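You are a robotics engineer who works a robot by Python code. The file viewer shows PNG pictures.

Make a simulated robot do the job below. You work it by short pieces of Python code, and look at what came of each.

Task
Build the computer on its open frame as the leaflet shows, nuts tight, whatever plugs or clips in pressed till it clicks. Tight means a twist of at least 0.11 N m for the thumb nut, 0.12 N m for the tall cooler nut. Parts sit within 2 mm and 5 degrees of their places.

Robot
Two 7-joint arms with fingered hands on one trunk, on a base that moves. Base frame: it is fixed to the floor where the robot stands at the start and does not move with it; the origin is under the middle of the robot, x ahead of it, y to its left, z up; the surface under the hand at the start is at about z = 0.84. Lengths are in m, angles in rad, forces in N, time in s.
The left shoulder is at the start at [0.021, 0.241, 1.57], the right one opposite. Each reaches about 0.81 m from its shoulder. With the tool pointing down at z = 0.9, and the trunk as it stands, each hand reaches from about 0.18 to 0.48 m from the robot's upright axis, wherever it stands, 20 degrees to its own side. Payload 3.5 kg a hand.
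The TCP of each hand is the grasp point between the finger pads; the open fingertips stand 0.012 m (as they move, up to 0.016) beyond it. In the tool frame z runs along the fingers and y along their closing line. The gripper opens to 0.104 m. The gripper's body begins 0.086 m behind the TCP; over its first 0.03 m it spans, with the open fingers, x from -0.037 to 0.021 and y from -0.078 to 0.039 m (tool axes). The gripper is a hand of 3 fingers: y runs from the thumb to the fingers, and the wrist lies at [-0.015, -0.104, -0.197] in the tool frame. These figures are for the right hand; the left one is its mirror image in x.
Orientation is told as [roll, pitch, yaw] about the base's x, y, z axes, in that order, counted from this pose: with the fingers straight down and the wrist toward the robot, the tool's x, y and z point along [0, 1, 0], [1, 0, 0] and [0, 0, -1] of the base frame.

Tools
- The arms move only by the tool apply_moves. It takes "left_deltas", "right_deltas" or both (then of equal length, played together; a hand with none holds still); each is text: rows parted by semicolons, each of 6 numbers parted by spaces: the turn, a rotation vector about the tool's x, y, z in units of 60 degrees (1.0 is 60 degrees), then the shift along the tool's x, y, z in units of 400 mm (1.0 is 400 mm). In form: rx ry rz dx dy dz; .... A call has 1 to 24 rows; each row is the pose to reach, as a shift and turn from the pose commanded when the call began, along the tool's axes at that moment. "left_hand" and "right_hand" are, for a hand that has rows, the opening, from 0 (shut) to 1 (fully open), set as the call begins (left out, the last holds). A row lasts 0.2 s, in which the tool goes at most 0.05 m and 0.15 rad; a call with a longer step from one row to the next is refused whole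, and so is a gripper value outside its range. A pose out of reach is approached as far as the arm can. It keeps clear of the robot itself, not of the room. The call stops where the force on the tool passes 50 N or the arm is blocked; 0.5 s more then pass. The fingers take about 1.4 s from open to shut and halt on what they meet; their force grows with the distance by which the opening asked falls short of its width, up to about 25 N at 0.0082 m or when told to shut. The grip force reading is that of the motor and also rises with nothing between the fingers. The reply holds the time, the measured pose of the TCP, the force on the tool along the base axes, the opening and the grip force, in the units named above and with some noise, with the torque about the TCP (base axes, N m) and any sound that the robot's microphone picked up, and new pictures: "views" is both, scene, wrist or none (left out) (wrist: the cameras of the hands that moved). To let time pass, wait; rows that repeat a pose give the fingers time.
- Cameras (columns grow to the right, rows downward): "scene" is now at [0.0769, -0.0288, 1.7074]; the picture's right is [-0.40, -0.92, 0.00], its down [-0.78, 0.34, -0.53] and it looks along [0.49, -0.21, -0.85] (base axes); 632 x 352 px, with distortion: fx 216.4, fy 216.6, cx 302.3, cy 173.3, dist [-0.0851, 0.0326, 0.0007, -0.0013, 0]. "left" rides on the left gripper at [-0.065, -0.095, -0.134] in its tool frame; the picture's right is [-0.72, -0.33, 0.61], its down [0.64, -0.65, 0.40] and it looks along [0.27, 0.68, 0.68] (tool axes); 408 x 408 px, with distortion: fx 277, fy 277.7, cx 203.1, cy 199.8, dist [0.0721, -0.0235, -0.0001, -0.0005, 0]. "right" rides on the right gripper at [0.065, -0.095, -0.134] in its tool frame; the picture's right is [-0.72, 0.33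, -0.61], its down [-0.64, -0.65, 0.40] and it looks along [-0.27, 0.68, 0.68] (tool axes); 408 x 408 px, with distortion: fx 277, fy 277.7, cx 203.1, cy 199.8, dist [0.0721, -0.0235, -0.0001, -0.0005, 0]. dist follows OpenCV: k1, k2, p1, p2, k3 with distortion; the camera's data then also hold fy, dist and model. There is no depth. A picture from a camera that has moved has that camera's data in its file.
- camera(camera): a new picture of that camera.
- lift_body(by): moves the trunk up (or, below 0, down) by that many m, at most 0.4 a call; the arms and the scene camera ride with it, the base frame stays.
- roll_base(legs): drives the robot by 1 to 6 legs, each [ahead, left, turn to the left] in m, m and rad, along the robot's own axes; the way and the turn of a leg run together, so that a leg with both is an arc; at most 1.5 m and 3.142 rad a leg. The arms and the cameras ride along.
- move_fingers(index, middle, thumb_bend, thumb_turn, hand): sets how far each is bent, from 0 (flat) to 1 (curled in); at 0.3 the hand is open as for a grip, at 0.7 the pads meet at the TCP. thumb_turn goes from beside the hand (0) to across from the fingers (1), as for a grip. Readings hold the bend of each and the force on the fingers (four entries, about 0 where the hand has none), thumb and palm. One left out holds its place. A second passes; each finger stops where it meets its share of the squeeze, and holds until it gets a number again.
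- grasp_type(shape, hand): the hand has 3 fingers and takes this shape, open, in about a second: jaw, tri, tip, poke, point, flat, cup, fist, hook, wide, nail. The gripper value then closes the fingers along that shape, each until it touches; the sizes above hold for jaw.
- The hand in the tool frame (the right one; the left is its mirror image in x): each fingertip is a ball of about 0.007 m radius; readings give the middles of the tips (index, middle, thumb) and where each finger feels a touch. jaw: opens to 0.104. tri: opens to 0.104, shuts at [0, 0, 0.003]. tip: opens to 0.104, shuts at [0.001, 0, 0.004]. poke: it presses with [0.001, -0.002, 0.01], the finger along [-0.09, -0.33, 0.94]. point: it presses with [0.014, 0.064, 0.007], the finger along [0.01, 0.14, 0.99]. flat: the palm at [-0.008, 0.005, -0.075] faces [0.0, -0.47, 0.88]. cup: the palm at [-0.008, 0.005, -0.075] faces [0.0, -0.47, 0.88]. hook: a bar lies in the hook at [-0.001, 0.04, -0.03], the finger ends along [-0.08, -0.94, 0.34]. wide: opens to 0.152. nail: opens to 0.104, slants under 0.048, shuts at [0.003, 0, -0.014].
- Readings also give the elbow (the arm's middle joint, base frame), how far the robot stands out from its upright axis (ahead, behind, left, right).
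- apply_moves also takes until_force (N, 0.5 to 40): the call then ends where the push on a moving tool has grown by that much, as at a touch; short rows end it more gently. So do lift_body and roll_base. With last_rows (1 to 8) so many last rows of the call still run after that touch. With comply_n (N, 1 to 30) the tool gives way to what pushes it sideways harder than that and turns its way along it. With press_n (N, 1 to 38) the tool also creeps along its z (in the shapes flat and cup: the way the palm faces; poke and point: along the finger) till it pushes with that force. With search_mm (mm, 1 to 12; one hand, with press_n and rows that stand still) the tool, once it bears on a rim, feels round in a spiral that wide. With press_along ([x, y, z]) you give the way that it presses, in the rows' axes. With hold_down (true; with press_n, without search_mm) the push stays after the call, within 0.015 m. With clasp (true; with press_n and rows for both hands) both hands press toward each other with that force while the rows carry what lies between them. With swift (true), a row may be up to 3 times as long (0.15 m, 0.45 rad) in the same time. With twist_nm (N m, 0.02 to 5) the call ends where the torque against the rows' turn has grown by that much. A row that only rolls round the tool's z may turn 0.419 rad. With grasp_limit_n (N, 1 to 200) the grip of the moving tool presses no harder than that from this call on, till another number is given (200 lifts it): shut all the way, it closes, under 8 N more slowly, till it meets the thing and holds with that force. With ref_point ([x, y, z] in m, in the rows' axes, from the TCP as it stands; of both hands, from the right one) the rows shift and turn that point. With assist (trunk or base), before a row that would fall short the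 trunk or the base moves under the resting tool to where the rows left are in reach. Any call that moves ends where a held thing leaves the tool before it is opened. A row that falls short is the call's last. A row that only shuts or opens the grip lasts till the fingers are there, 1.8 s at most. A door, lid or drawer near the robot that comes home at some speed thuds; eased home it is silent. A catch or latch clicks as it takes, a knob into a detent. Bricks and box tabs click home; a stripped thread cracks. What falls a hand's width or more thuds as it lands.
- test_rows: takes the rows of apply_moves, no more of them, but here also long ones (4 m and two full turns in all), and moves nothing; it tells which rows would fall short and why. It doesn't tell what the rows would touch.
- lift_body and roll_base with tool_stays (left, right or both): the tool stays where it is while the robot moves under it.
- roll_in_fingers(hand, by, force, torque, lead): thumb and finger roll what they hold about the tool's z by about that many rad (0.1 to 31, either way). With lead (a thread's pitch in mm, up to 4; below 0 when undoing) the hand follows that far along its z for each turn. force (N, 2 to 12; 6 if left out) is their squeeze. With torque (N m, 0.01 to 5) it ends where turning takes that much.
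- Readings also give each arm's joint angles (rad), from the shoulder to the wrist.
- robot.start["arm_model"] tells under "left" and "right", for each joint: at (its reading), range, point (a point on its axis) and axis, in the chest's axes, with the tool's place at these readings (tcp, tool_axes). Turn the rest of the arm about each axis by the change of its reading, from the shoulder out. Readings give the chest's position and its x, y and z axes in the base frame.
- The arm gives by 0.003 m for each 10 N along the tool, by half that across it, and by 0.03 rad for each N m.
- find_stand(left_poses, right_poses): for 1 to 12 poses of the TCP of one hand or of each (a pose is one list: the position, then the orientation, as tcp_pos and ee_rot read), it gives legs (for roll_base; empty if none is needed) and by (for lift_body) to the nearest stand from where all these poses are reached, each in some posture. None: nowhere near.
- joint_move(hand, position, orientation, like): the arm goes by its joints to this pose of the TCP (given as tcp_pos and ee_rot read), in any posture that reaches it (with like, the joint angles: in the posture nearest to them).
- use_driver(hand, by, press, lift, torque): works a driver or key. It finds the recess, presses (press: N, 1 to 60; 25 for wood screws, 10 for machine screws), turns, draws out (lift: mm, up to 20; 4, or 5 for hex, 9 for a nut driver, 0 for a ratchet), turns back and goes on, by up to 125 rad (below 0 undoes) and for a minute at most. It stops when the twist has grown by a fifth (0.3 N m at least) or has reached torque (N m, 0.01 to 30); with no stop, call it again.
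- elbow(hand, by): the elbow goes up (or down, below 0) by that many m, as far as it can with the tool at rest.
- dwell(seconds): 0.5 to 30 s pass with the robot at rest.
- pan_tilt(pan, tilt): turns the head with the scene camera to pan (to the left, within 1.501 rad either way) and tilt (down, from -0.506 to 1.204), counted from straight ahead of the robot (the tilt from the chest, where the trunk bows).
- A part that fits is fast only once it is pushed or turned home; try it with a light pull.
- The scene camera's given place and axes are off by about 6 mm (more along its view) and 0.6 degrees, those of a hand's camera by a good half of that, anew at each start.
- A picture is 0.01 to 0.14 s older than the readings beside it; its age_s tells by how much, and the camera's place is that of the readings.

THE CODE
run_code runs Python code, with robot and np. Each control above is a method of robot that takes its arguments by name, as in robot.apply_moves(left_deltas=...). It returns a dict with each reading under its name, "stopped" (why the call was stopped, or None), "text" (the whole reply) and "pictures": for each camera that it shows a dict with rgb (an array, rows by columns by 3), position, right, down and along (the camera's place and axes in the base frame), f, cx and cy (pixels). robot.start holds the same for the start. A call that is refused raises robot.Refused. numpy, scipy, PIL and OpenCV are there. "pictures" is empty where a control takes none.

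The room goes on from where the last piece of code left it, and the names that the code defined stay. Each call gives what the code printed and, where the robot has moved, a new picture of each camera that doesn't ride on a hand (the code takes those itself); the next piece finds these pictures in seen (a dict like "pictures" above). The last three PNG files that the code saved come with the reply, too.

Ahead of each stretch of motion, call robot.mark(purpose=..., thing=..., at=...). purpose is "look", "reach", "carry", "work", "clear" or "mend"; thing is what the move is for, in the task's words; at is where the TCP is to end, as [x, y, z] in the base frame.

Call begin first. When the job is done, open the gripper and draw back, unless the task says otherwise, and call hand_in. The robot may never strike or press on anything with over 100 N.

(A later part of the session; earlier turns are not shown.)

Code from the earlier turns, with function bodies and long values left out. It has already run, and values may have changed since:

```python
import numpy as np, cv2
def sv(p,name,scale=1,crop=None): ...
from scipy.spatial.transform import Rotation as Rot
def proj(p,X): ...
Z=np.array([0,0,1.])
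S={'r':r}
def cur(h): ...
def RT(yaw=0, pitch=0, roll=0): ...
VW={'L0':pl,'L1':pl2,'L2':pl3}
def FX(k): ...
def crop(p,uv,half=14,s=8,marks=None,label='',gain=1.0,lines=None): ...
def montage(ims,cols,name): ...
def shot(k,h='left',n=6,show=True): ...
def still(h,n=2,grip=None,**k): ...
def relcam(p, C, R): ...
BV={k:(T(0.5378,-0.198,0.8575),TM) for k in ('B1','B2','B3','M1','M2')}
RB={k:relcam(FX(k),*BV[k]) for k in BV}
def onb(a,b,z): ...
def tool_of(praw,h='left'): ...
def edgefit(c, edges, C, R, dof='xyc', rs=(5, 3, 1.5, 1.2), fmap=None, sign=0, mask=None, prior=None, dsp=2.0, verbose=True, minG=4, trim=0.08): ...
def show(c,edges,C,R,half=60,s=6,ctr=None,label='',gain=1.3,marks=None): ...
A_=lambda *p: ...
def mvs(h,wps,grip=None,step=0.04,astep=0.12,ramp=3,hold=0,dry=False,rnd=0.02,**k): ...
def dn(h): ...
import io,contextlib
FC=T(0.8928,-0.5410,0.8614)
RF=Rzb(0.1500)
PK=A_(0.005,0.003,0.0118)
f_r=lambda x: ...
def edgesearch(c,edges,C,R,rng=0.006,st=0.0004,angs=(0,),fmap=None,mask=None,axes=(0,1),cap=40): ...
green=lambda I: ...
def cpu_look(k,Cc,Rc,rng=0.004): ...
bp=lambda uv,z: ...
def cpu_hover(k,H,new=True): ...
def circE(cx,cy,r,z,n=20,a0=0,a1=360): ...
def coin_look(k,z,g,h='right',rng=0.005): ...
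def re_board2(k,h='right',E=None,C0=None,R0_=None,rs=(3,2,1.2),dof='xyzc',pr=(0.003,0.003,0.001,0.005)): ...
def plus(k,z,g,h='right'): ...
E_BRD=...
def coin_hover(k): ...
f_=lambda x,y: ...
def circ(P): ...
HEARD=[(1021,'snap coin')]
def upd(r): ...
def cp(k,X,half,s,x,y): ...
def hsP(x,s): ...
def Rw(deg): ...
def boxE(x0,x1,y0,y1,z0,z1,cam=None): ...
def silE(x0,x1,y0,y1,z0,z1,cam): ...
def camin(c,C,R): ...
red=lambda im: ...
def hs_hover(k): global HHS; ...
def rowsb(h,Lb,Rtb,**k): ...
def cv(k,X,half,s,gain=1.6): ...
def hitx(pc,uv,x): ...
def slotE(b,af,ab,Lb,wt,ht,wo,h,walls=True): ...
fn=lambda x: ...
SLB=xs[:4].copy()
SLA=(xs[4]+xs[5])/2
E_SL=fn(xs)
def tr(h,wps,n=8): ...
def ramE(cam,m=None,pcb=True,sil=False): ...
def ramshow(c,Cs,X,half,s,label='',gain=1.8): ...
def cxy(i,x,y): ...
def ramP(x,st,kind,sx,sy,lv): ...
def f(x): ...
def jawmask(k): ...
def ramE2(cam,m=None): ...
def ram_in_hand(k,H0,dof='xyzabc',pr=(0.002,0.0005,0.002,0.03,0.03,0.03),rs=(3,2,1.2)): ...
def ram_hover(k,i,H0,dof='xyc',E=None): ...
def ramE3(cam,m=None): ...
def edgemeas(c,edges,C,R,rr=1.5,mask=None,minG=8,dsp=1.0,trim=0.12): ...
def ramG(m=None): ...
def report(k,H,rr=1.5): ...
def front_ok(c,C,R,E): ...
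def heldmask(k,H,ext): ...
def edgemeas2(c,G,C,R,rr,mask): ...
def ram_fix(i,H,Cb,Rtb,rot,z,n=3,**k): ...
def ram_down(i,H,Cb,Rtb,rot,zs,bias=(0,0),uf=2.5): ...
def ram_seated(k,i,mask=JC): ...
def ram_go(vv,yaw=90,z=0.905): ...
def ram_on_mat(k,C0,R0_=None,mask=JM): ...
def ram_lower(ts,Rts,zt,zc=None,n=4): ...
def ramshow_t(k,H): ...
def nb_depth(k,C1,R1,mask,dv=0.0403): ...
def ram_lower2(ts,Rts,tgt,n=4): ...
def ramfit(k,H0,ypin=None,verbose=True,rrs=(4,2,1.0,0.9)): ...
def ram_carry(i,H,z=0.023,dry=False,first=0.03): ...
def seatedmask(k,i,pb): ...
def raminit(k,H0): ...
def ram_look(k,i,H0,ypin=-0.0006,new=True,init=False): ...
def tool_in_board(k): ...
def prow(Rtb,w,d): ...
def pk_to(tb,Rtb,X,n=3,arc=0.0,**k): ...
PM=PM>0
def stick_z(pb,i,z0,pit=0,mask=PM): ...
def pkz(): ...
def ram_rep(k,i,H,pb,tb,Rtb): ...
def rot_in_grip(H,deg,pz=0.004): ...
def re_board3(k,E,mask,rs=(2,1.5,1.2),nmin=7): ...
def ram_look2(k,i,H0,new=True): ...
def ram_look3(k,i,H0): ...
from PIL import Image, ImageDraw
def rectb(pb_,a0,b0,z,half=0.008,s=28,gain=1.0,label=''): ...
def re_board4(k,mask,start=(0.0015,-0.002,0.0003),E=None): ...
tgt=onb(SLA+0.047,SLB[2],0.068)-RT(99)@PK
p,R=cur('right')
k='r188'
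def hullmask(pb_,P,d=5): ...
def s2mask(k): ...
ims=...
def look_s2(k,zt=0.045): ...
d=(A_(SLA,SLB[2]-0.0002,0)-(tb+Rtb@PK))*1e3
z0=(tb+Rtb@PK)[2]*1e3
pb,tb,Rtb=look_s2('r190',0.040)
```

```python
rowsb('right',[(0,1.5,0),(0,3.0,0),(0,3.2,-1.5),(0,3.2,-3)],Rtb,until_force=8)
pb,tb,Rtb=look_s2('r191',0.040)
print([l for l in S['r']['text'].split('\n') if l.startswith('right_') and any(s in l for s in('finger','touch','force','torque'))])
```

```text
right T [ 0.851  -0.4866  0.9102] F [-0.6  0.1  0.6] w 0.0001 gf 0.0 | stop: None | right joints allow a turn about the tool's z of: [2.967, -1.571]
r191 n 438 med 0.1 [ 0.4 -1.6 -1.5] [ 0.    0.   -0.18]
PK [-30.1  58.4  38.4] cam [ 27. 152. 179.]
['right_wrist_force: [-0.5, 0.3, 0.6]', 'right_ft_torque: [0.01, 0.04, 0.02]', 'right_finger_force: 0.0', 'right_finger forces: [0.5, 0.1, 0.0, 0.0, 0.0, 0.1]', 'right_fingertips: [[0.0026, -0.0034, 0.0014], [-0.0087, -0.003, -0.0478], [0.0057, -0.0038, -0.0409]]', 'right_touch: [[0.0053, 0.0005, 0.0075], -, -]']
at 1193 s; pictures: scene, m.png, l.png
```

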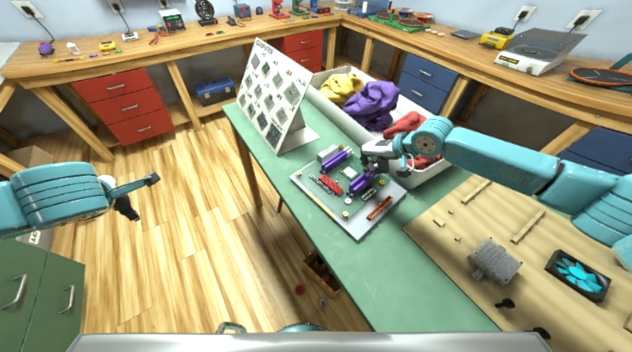

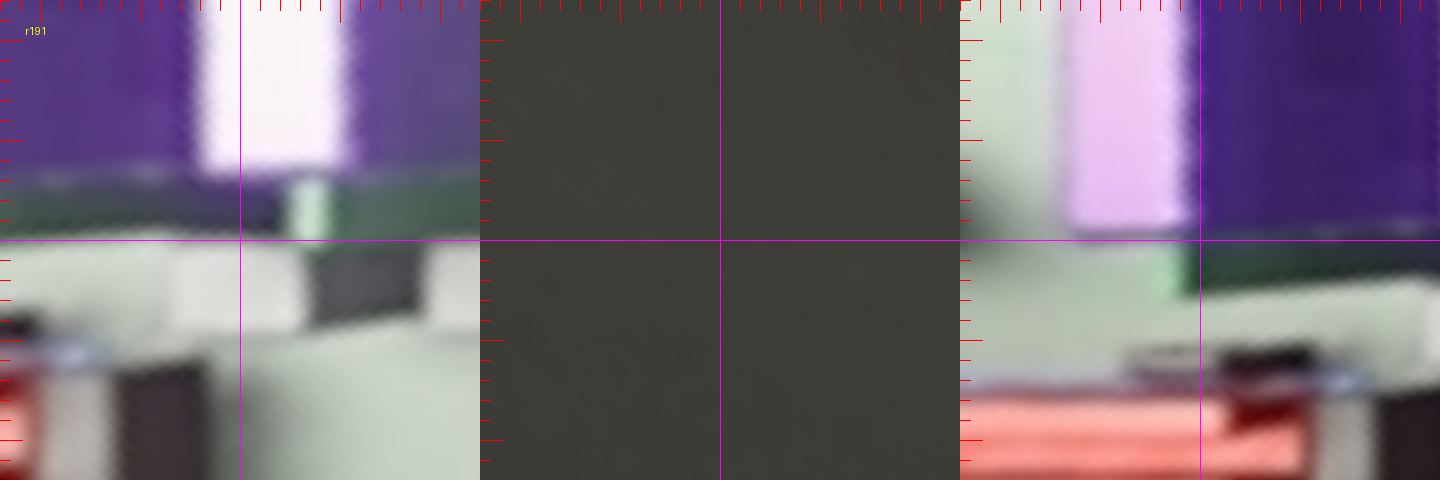

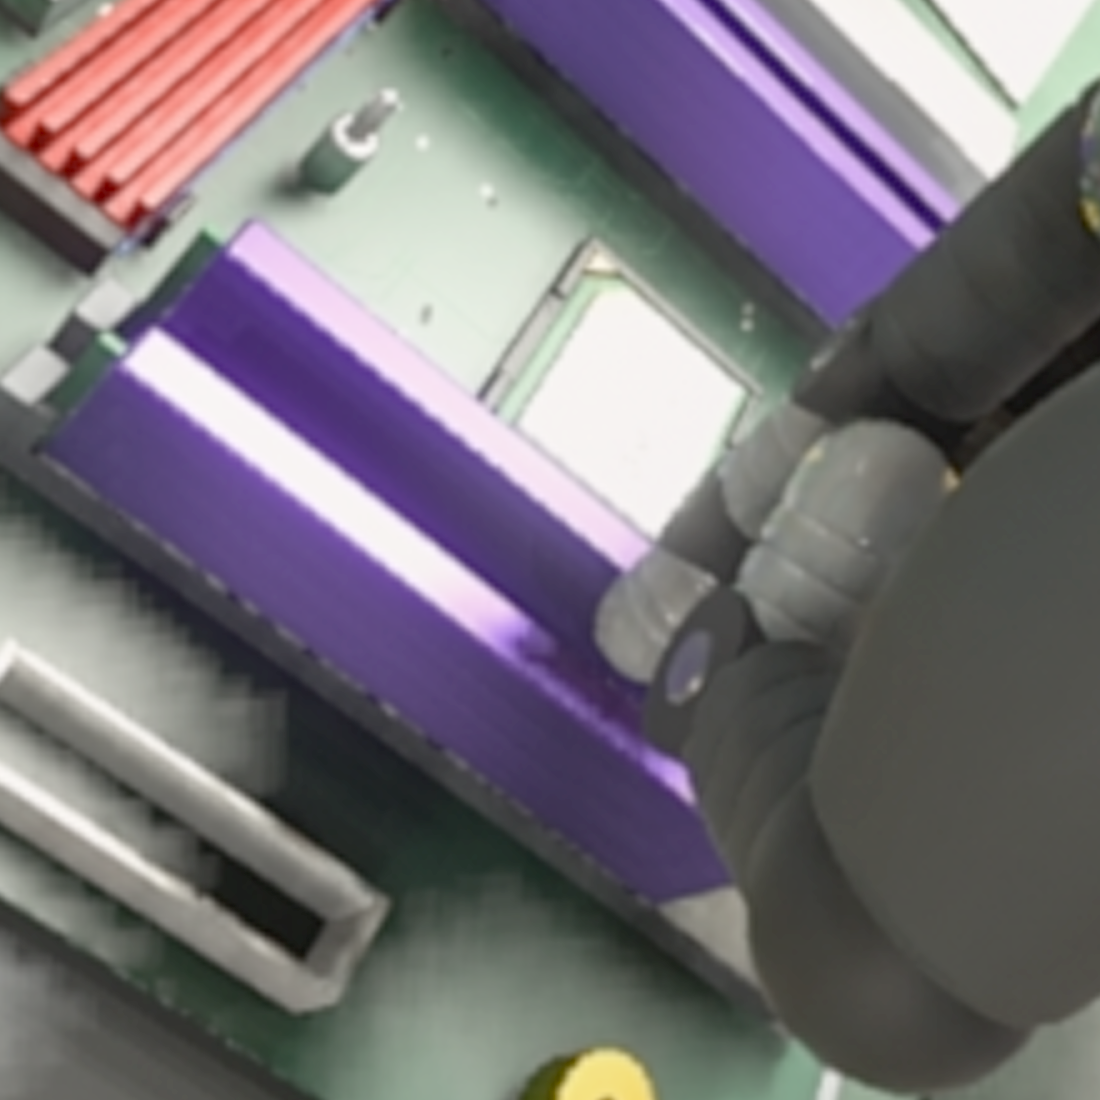

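```python
PK=A_(0.004,0.0003,0.0118)
robot.mark(purpose='mend',thing='RAM stick',at=list(onb(SLA,SLB[2],0.035)-RT(99)@PK))
d=(A_(SLA,SLB[2]-0.0015,0)-(tb+Rtb@PK))*1e3; z0=(tb+Rtb@PK)[2]*1e3; print(d,z0)
rowsb('right',[(0,0,45-z0),(d[0]*0.5,d[1]*0.5,49-z0),(d[0],d[1],49-z0),(d[0],d[1],46.5-z0)],Rtb)
pb,tb,Rtb=look_s2('r192',0.043)
print([l for l in S['r']['text'].split('\n') if l.startswith('right_') and any(s in l for s in('finger','touch','force','torque'))])
```

```text
[  0.5491  -7.1601 -38.3999] 38.399938636599
right T [ 0.8522 -0.4952  0.9174] F [-0.2  0.7 -0.2] w 0.0001 gf 0.1 | stop: None | right joints allow a turn about the tool's z of: [2.967, -1.396]
r192 n 434 med 0.09 [ 1.9  0.  -0.8] [0.   0.   0.02]
PK [-31.3  51.8  46.2] cam [ 27. 142. 187.]
['right_wrist_force: [0.0, 0.7, -0.2]', 'right_ft_torque: [0.01, 0.01, 0.03]', 'right_finger_force: 0.1', 'right_finger forces: [0.0, 0.1, 0.1, 0.1, 0.0, 0.1]', 'right_fingertips: [[0.0022, 0.0011, 0.0032], [-0.0087, -0.003, -0.0478], [0.0057, -0.0038, -0.0409]]']
at 1194 s; pictures: scene, m.png, l.png
```

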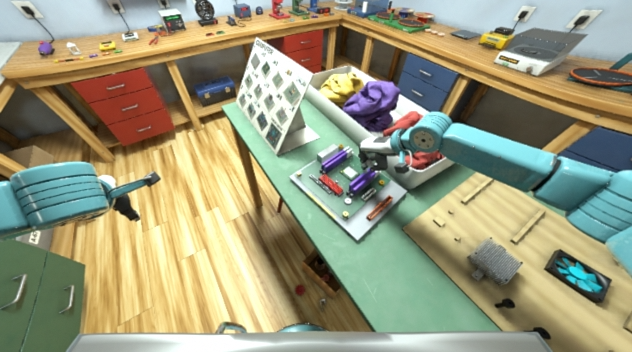

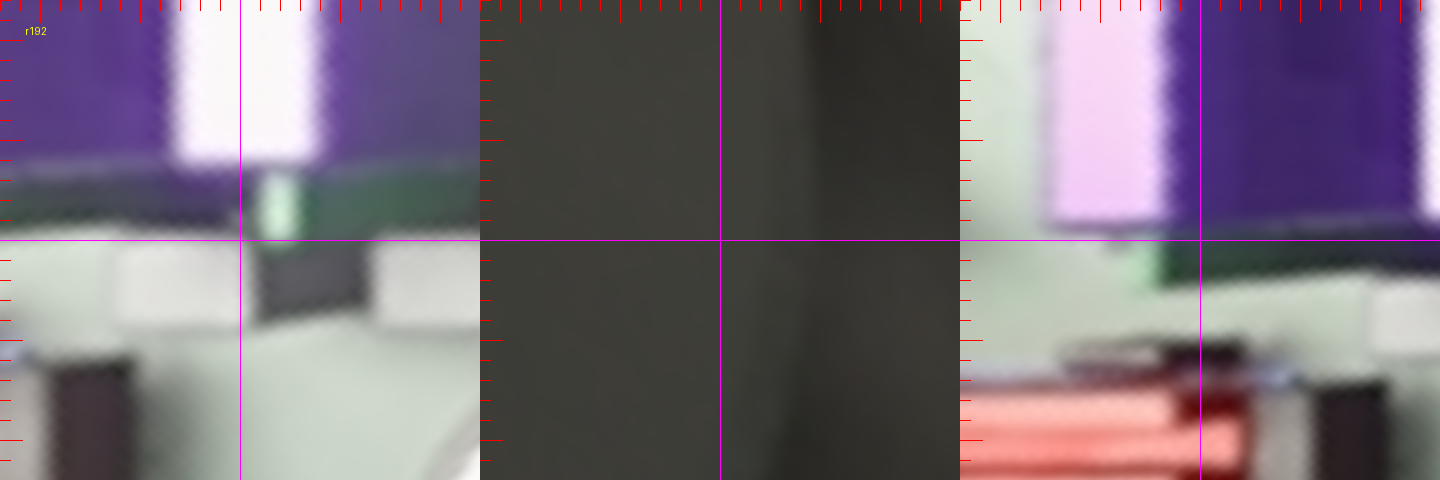

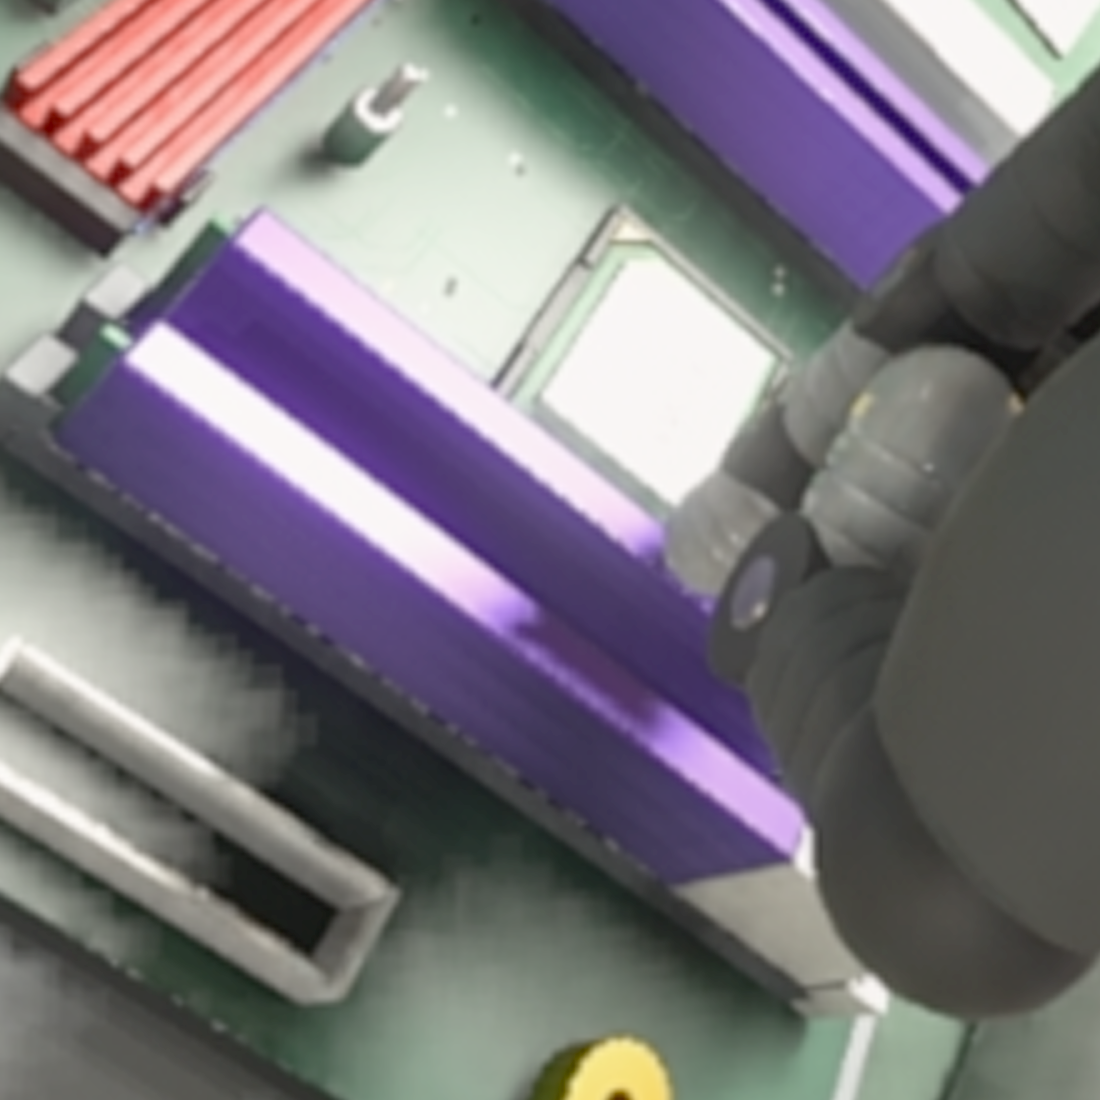

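```python
def re_board4(k,mask,start=(0.0015,-0.002,0.0003),E=None,verbose=False):
    c=FX(k); pb0=relcam(c,FC+RF@A_(*start),RF); m=mask.copy()
    for j in range(4): m|=seatedmask(k,j,pb0)
    Ef=front_ok(c,FC,RF,E or (E_BRD+E_SL)); best=None
    for db in (-0.003,-0.0015,0,0.0015,0.003):
      for da in (-0.0012,0.0012):
        with contextlib.redirect_stdout(io.StringIO()) as f_: C,R=edgefit(c,Ef,FC+RF@(A_(*start)+A_(da,db,0)),RF,'xyzc',rs=(1.5,1.2,1.2),mask=m,prior=[0.002,0.002,0.0003,0.002],minG=10)
        t=f_.getvalue(); n=int(t.split(' n ')[1].split('/')[0]); med=float(t.split('med ')[1].split(' ')[0]); sc=n/(med+0.1)
        if verbose: print(n,med,(RF.T@(C-FC)*1e3).round(1))
        if best is None or sc>best[0]: best=(sc,n,med,C,R)
    sc,n,med,C,R=best; print(k,'n',n,'med',med,(RF.T@(C-FC)*1e3).round(1),np.degrees(Rot.from_matrix(RF.T@R).as_rotvec()).round(2))
    BV[k]=(C,R); RB[k]=relcam(c,C,R); pt,Rt=tool_of(VW[k],'right'); return RB[k],R.T@(pt-C),R.T@Rt
k='r192'
pb,tb,Rtb=re_board4(k,PM|s2mask(k),verbose=True); print('PK',((tb+Rtb@PK)*1e3).round(1))
show(pb,E_BRD+E_SL,np.zeros(3),np.eye(3),150,5,ctr=(0.03,0.02,0.0),gain=1.3).save('m.png')
```

```text
184 0.16 [ 0.8 -5.7 -2.1]
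321 0.15 [ 2.4 -5.7 -1.9]
172 0.15 [ 0.3 -3.9 -0.6]
316 0.08 [ 2.1 -4.5 -1.1]
270 0.09 [ 0.  -2.1  0.5]
428 0.12 [ 1.5 -2.1  0.5]
257 0.14 [-0.5  0.5  2.4]
428 0.24 [1.2 0.3 1.7]
413 0.12 [-0.1  2.   3.7]
443 0.09 [ 1.8  0.2 -0.3]
r192 n 443 med 0.09 [ 1.8  0.2 -0.3] [0.   0.   0.03]
PK [-31.1  51.6  45.8]
at 1194 s; pictures: m.png
```

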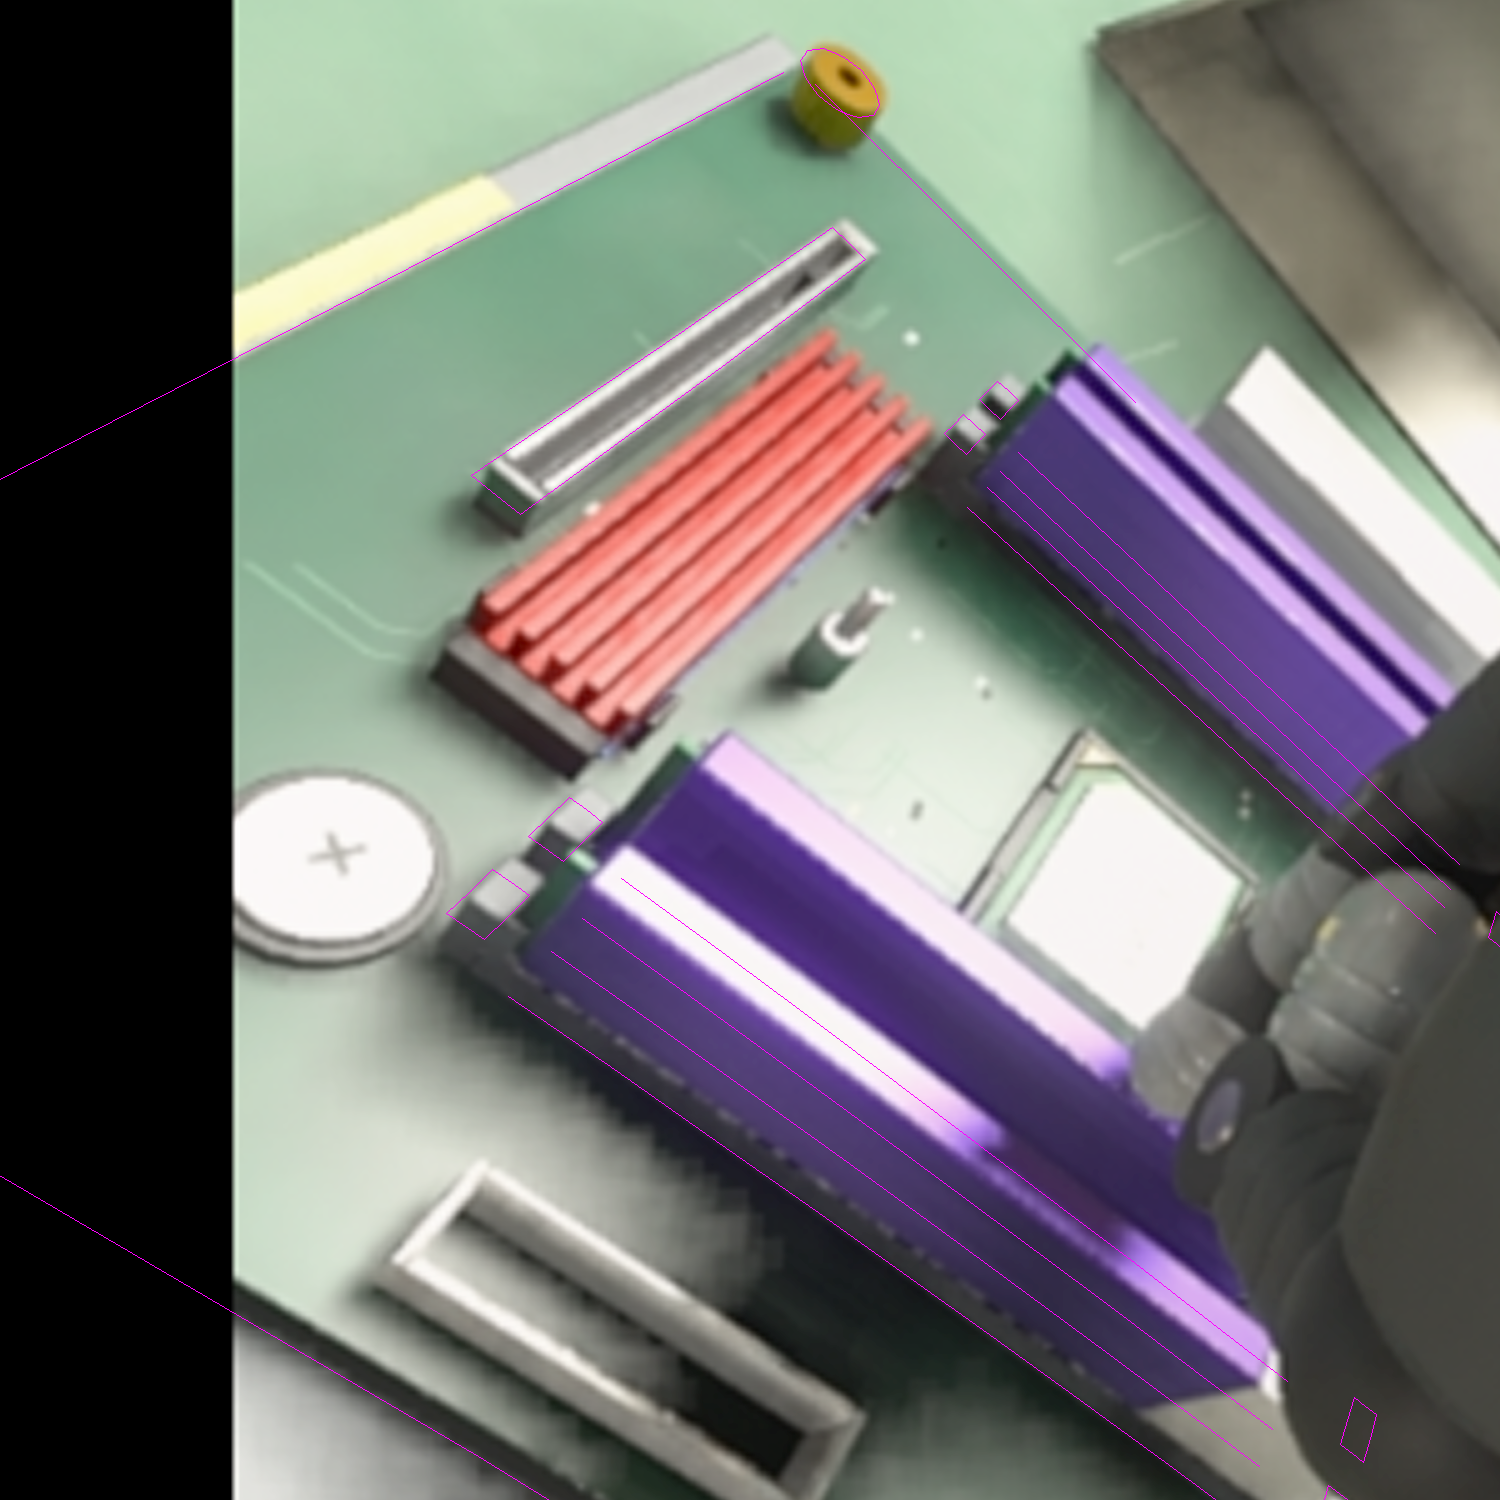

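```python
robot.mark(purpose='work',thing='RAM stick',at=list(onb(SLA,SLB[2],0.035)-RT(99)@PK))
r=still('right',6,press_n=7,press_along=dn('right'))
def look_s2(k,zt=0.045):
    shot(k,'right',n=8,show=False)
    c=FX(k); m=PM|s2mask(k); pb0=relcam(c,FC,RF)
    for j in range(4): m=m|seatedmask(k,j,pb0)
    C,R=edgefit(c,front_ok(c,FC,RF,E_BRD+E_SL),FC+RF@A_(0.0013,-0.002,0.0003),RF,'xyzc',rs=(1.5,1.2,1.2),mask=m,prior=[0.002,0.002,0.0003,0.002],minG=10,verbose=False)
    RB[k]=pb=relcam(c,C,R); BV[k]=(C,R); pt,Rt=tool_of(VW[k],'right'); tb=R.T@(pt-C); Rtb=R.T@Rt
    print((RF.T@(C-FC)*1e3).round(1),'PK',((tb+Rtb@PK)*1e3).round(1),'cam',(pb['position']*1e3).round())
    ims=[rectb(pb,0.0366,SLB[2],0.0159,half=0.012,s=20,label=k,gain=1.6),rectb(pb,0.033,SLB[2],zt,half=0.012,s=20,gain=1.2)]
    montage(ims,3,'m.png'); crop(pb,proj(pb,A_(SLA+0.01,SLB[2],0.035)),110,5,gain=1.5).save('l.png')
    return pb,tb,Rtb
pb,tb,Rtb=look_s2('r193',0.038)
print([l for l in S['r']['text'].split('\n') if l.startswith('right_') and any(s in l for s in('finger','touch','force','torque'))])
```

```text
right T [ 0.852  -0.4966  0.9138] F [ 1.2 -1.4  7.2] w 0.0001 gf 0.1 | stop: None | right joints allow a turn about the tool's z of: [2.967, -1.396]
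[ 0.9 -1.5 -0.4] PK [-30.5  52.7  40.6] cam [ 28. 144. 181.]
['right_wrist_force: [0.7, -1.7, 7.2]', 'right_mean force: [-0.45, -0.29, 4.11]', 'right_ft_torque: [-0.08, -0.05, 0.01]', 'right_finger_force: 0.1', 'right_finger forces: [6.9, 0.1, 0.0, 0.0, 0.0, 0.1]', 'right_fingertips: [[0.0024, -0.0008, 0.0029], [-0.0087, -0.003, -0.0478], [0.0057, -0.0038, -0.0409]]', 'right_touch: [[0.0048, 0.0034, 0.0101], -, -]']
at 1195 s; pictures: scene, m.png, l.png
```

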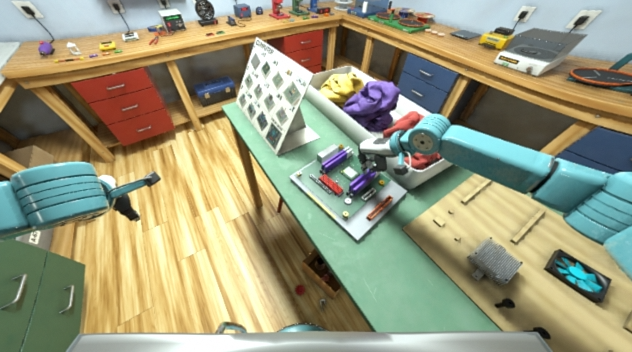

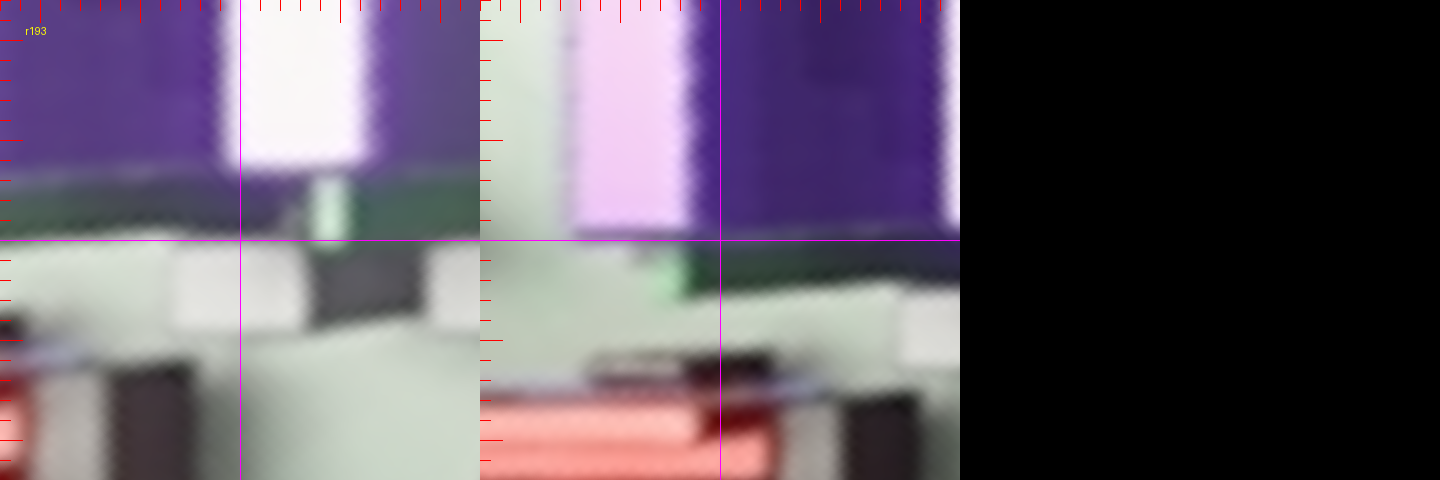

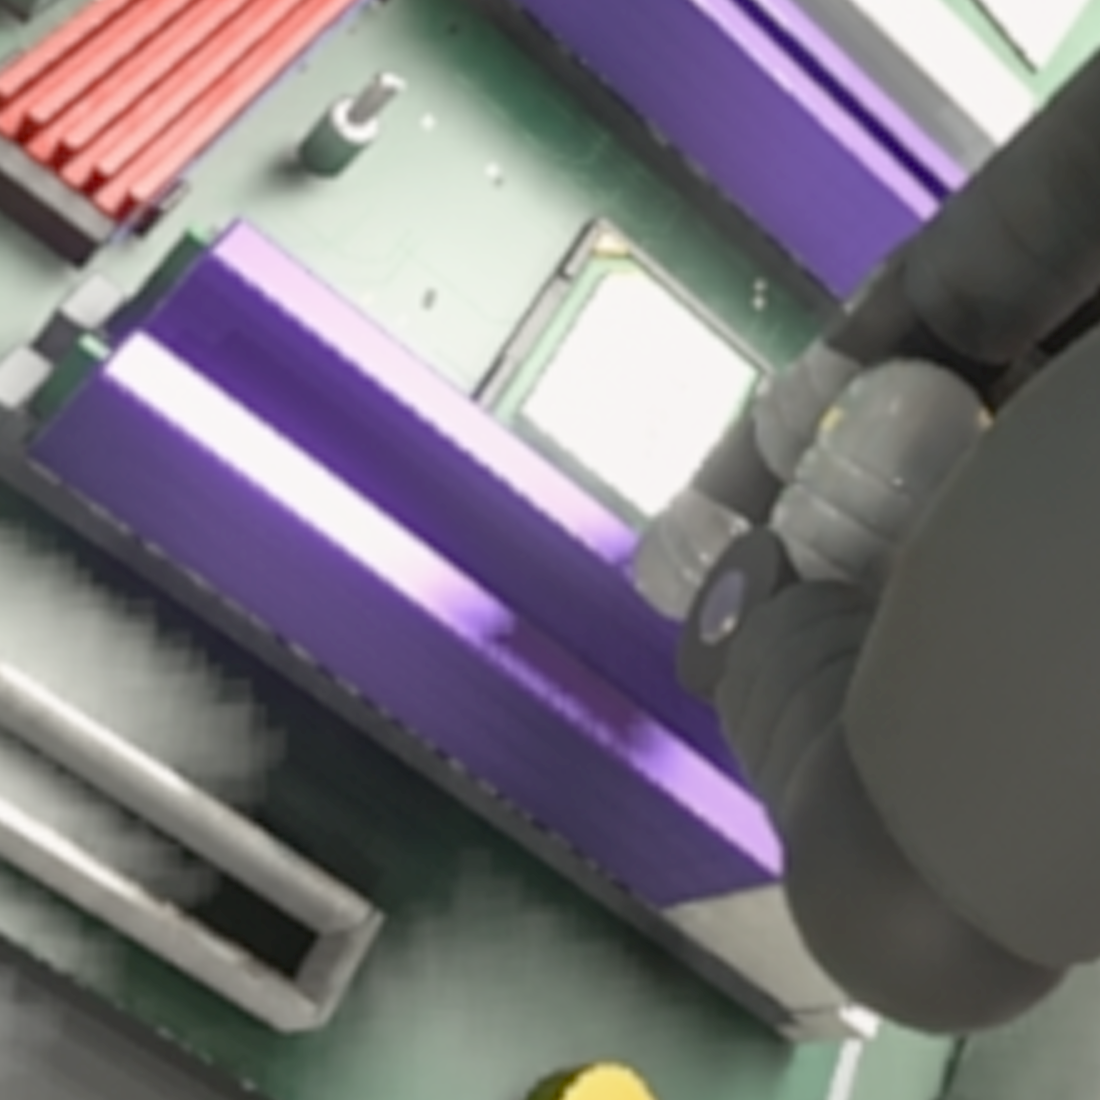

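```python
n0=len(HEARD)
r=rowsb('right',[(0,0.6,0),(0,1.2,0),(0,1.6,0)]+[(0,1.6,0)]*4,Rtb,press_n=15,press_along=dn('right'))
pb,tb,Rtb=look_s2('r194',0.035)
print(HEARD[n0:]); print([l for l in S['r']['text'].split('\n') if l.startswith('right_') and any(s in l for s in('finger','touch','force','torque'))])
```

```text
right T [ 0.8506 -0.4956  0.9109] F [ 0.7  0.  16.1] w 0.0001 gf 0.0 | stop: None | right joints allow a turn about the tool's z of: [2.967, -1.396]
[ 1.7 -2.3 -0.1] PK [-30.7  52.6  39.6] cam [ 28. 145. 179.]
[]
['right_wrist_force: [0.7, -0.2, 16.1]', 'right_mean force: [-0.06, -1.1, 14.97]', 'right_ft_torque: [-0.05, -0.09, 0.02]', 'right_finger_force: 0.0', 'right_finger forces: [15.7, 0.1, 0.0, 0.0, 0.1, 0.0]', 'right_fingertips: [[0.0016, -0.0003, 0.0031], [-0.0087, -0.003, -0.0478], [0.0057, -0.0038, -0.0409]]', 'right_touch: [[0.0053, 0.0027, 0.0105], -, -]']
at 1197 s; pictures: scene, m.png, l.png
```

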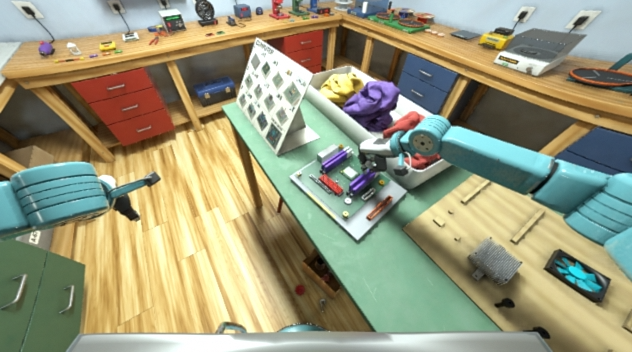

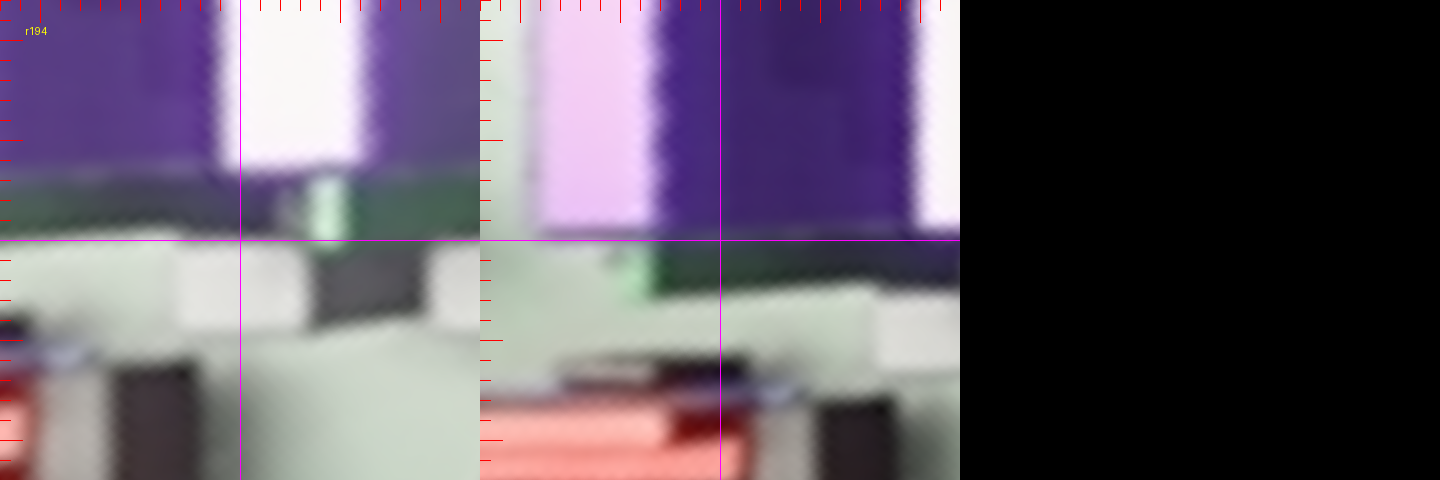

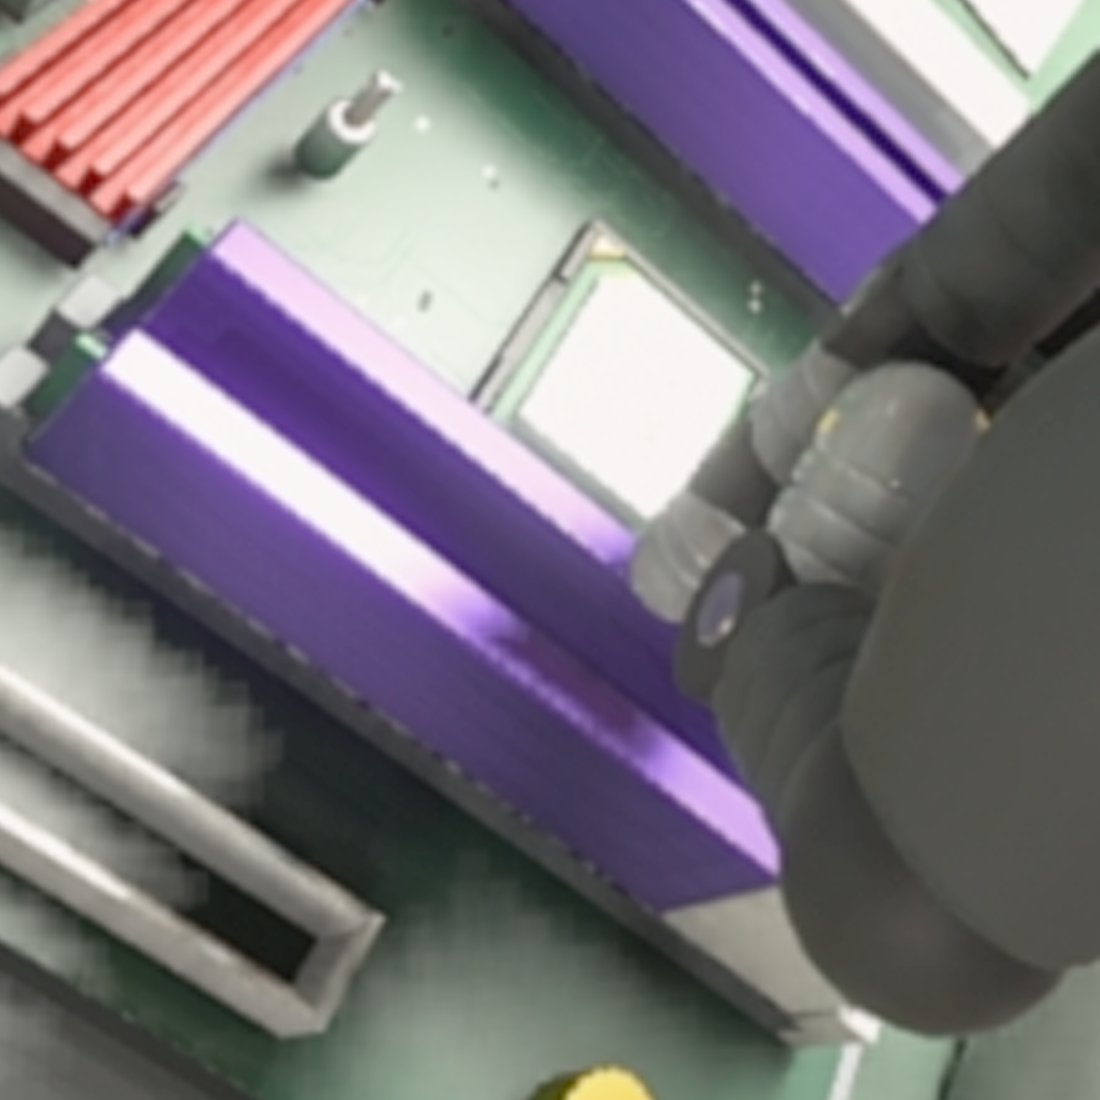

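```python
n0=len(HEARD)
r=rowsb('right',[(0,x,0) for x in(0.7,1.4,2.1,2.8,3.4,3.8,3.8,3.8,3.8)],Rtb,press_n=15,press_along=dn('right'))
pb,tb,Rtb=look_s2('r195',0.035)
print(HEARD[n0:]); print([l for l in S['r']['text'].split('\n') if l.startswith('right_') and any(s in l for s in('finger','touch','force','torque'))])
```

```text
right T [ 0.8523 -0.4919  0.9123] F [ 0.5 -3.4 14. ] w 0.0001 gf 0.2 | stop: None | right joints allow a turn about the tool's z of: [2.967, -1.571]
[ 0.9 -1.9  0.8] PK [-30.3  55.5  40.5] cam [ 28. 149. 179.]
[]
['right_wrist_force: [-0.7, -3.4, 14.0]', 'right_mean force: [-0.02, -1.7, 14.64]', 'right_ft_torque: [-0.11, -0.05, -0.01]', 'right_finger_force: 0.2', 'right_finger forces: [14.7, 0.0, 0.1, 0.0, 0.0, 0.1]', 'right_fingertips: [[0.0021, 0.0035, 0.0027], [-0.0087, -0.003, -0.0478], [0.0057, -0.0038, -0.0409]]', 'right_touch: [[0.0049, 0.005, 0.0113], -, -]']
at 1199 s; pictures: scene, m.png, l.png
```

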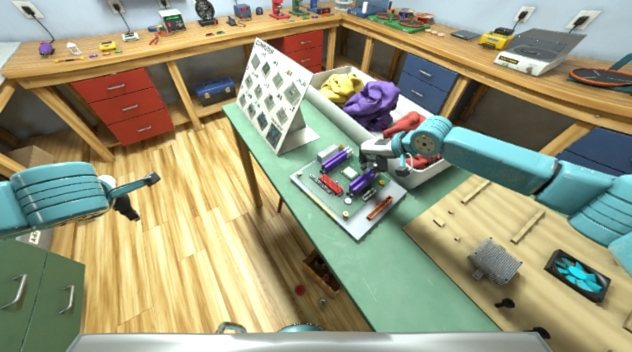

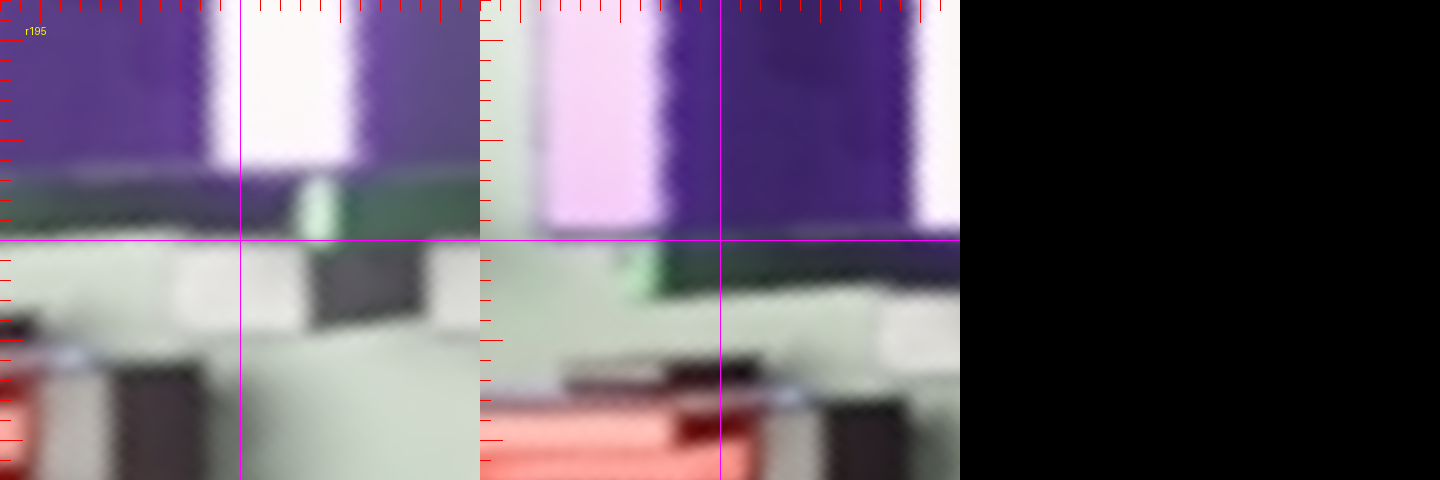

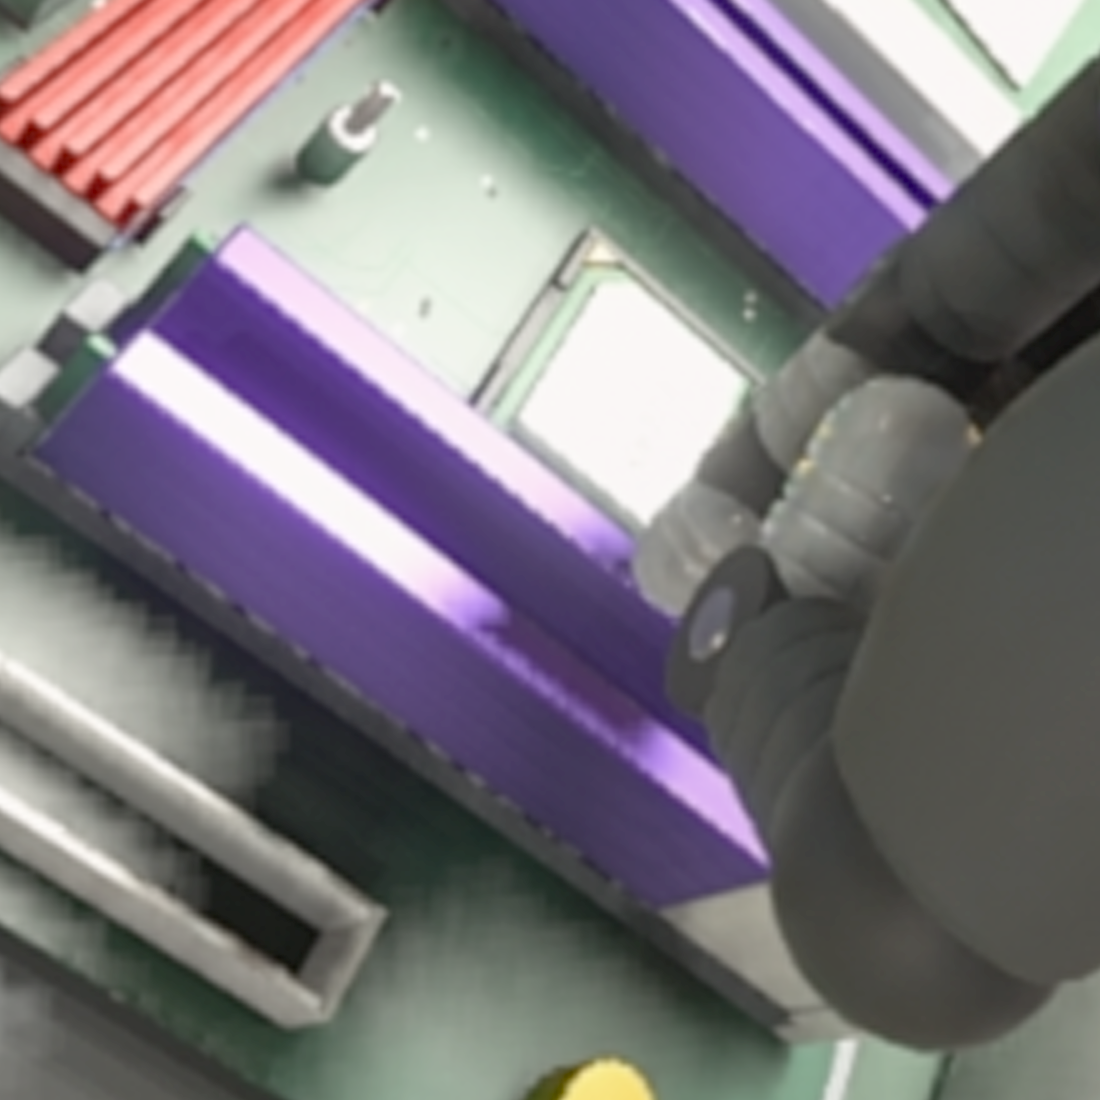

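```python
def rectab(pb_,a0,a1,b0,b1,z,s=12,gain=1.3,label=''):
    ga=np.arange(a0,a1,1/s)*1e-3; gb=np.arange(b0,b1,1/s)*1e-3
    Bb,Aa=np.meshgrid(gb,ga[::-1],indexing='ij')  # rows=+b down, cols = -a to right
    uv=proj(pb_,np.c_[Aa.ravel(),Bb.ravel(),np.full(Aa.size,z)]).astype(np.float32).reshape(*Aa.shape,2)
    im=cv2.remap(pb_['rgb'].astype(np.float32),uv[...,0],uv[...,1],cv2.INTER_CUBIC); im=255*np.clip(im/255,0,1)**(1/gain)
    I=Image.fromarray(im.astype(np.uint8)); d=ImageDraw.Draw(I)
    for t in range(int(np.ceil(a0/10))*10,int(a1),10): x=(a1-t)*s; d.line([x,0,x,10],fill='red'); d.text((x+2,10),str(t),fill='yellow')
    for t in range(int(np.ceil(b0/5))*5,int(b1),5): y=(t-b0)*s; d.line([0,y,10,y],fill='red'); d.text((12,y-5),str(t),fill='yellow')
    d.text((60,25),label,fill='yellow'); return I,d
ims=[]
for kk,z in(('r189',0.045),('r190',0.035),('r192',0.035),('r195',0.035)):
    if kk=='r192':
        c=FX(kk); C,R=FC+RF@A_(0.0015,-0.0021,0.0005),RF; RB[kk]=relcam(c,C,R)
    I,d=rectab(RB[kk],-105,45,42,76,z,label=kk)
    for b in(52.2,58.6,65.2,71.6): y=(b-42)*12; d.line([0,y,1800,y],fill=(0,255,255))
    ims.append(I)
W=Image.new('RGB',(1800,sum(i.size[1] for i in ims))); y=0
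for I in ims: W.paste(I,(0,y)); y+=I.size[1]
W.save('m.png')
```

```text
at 1199 s; pictures: m.png
```

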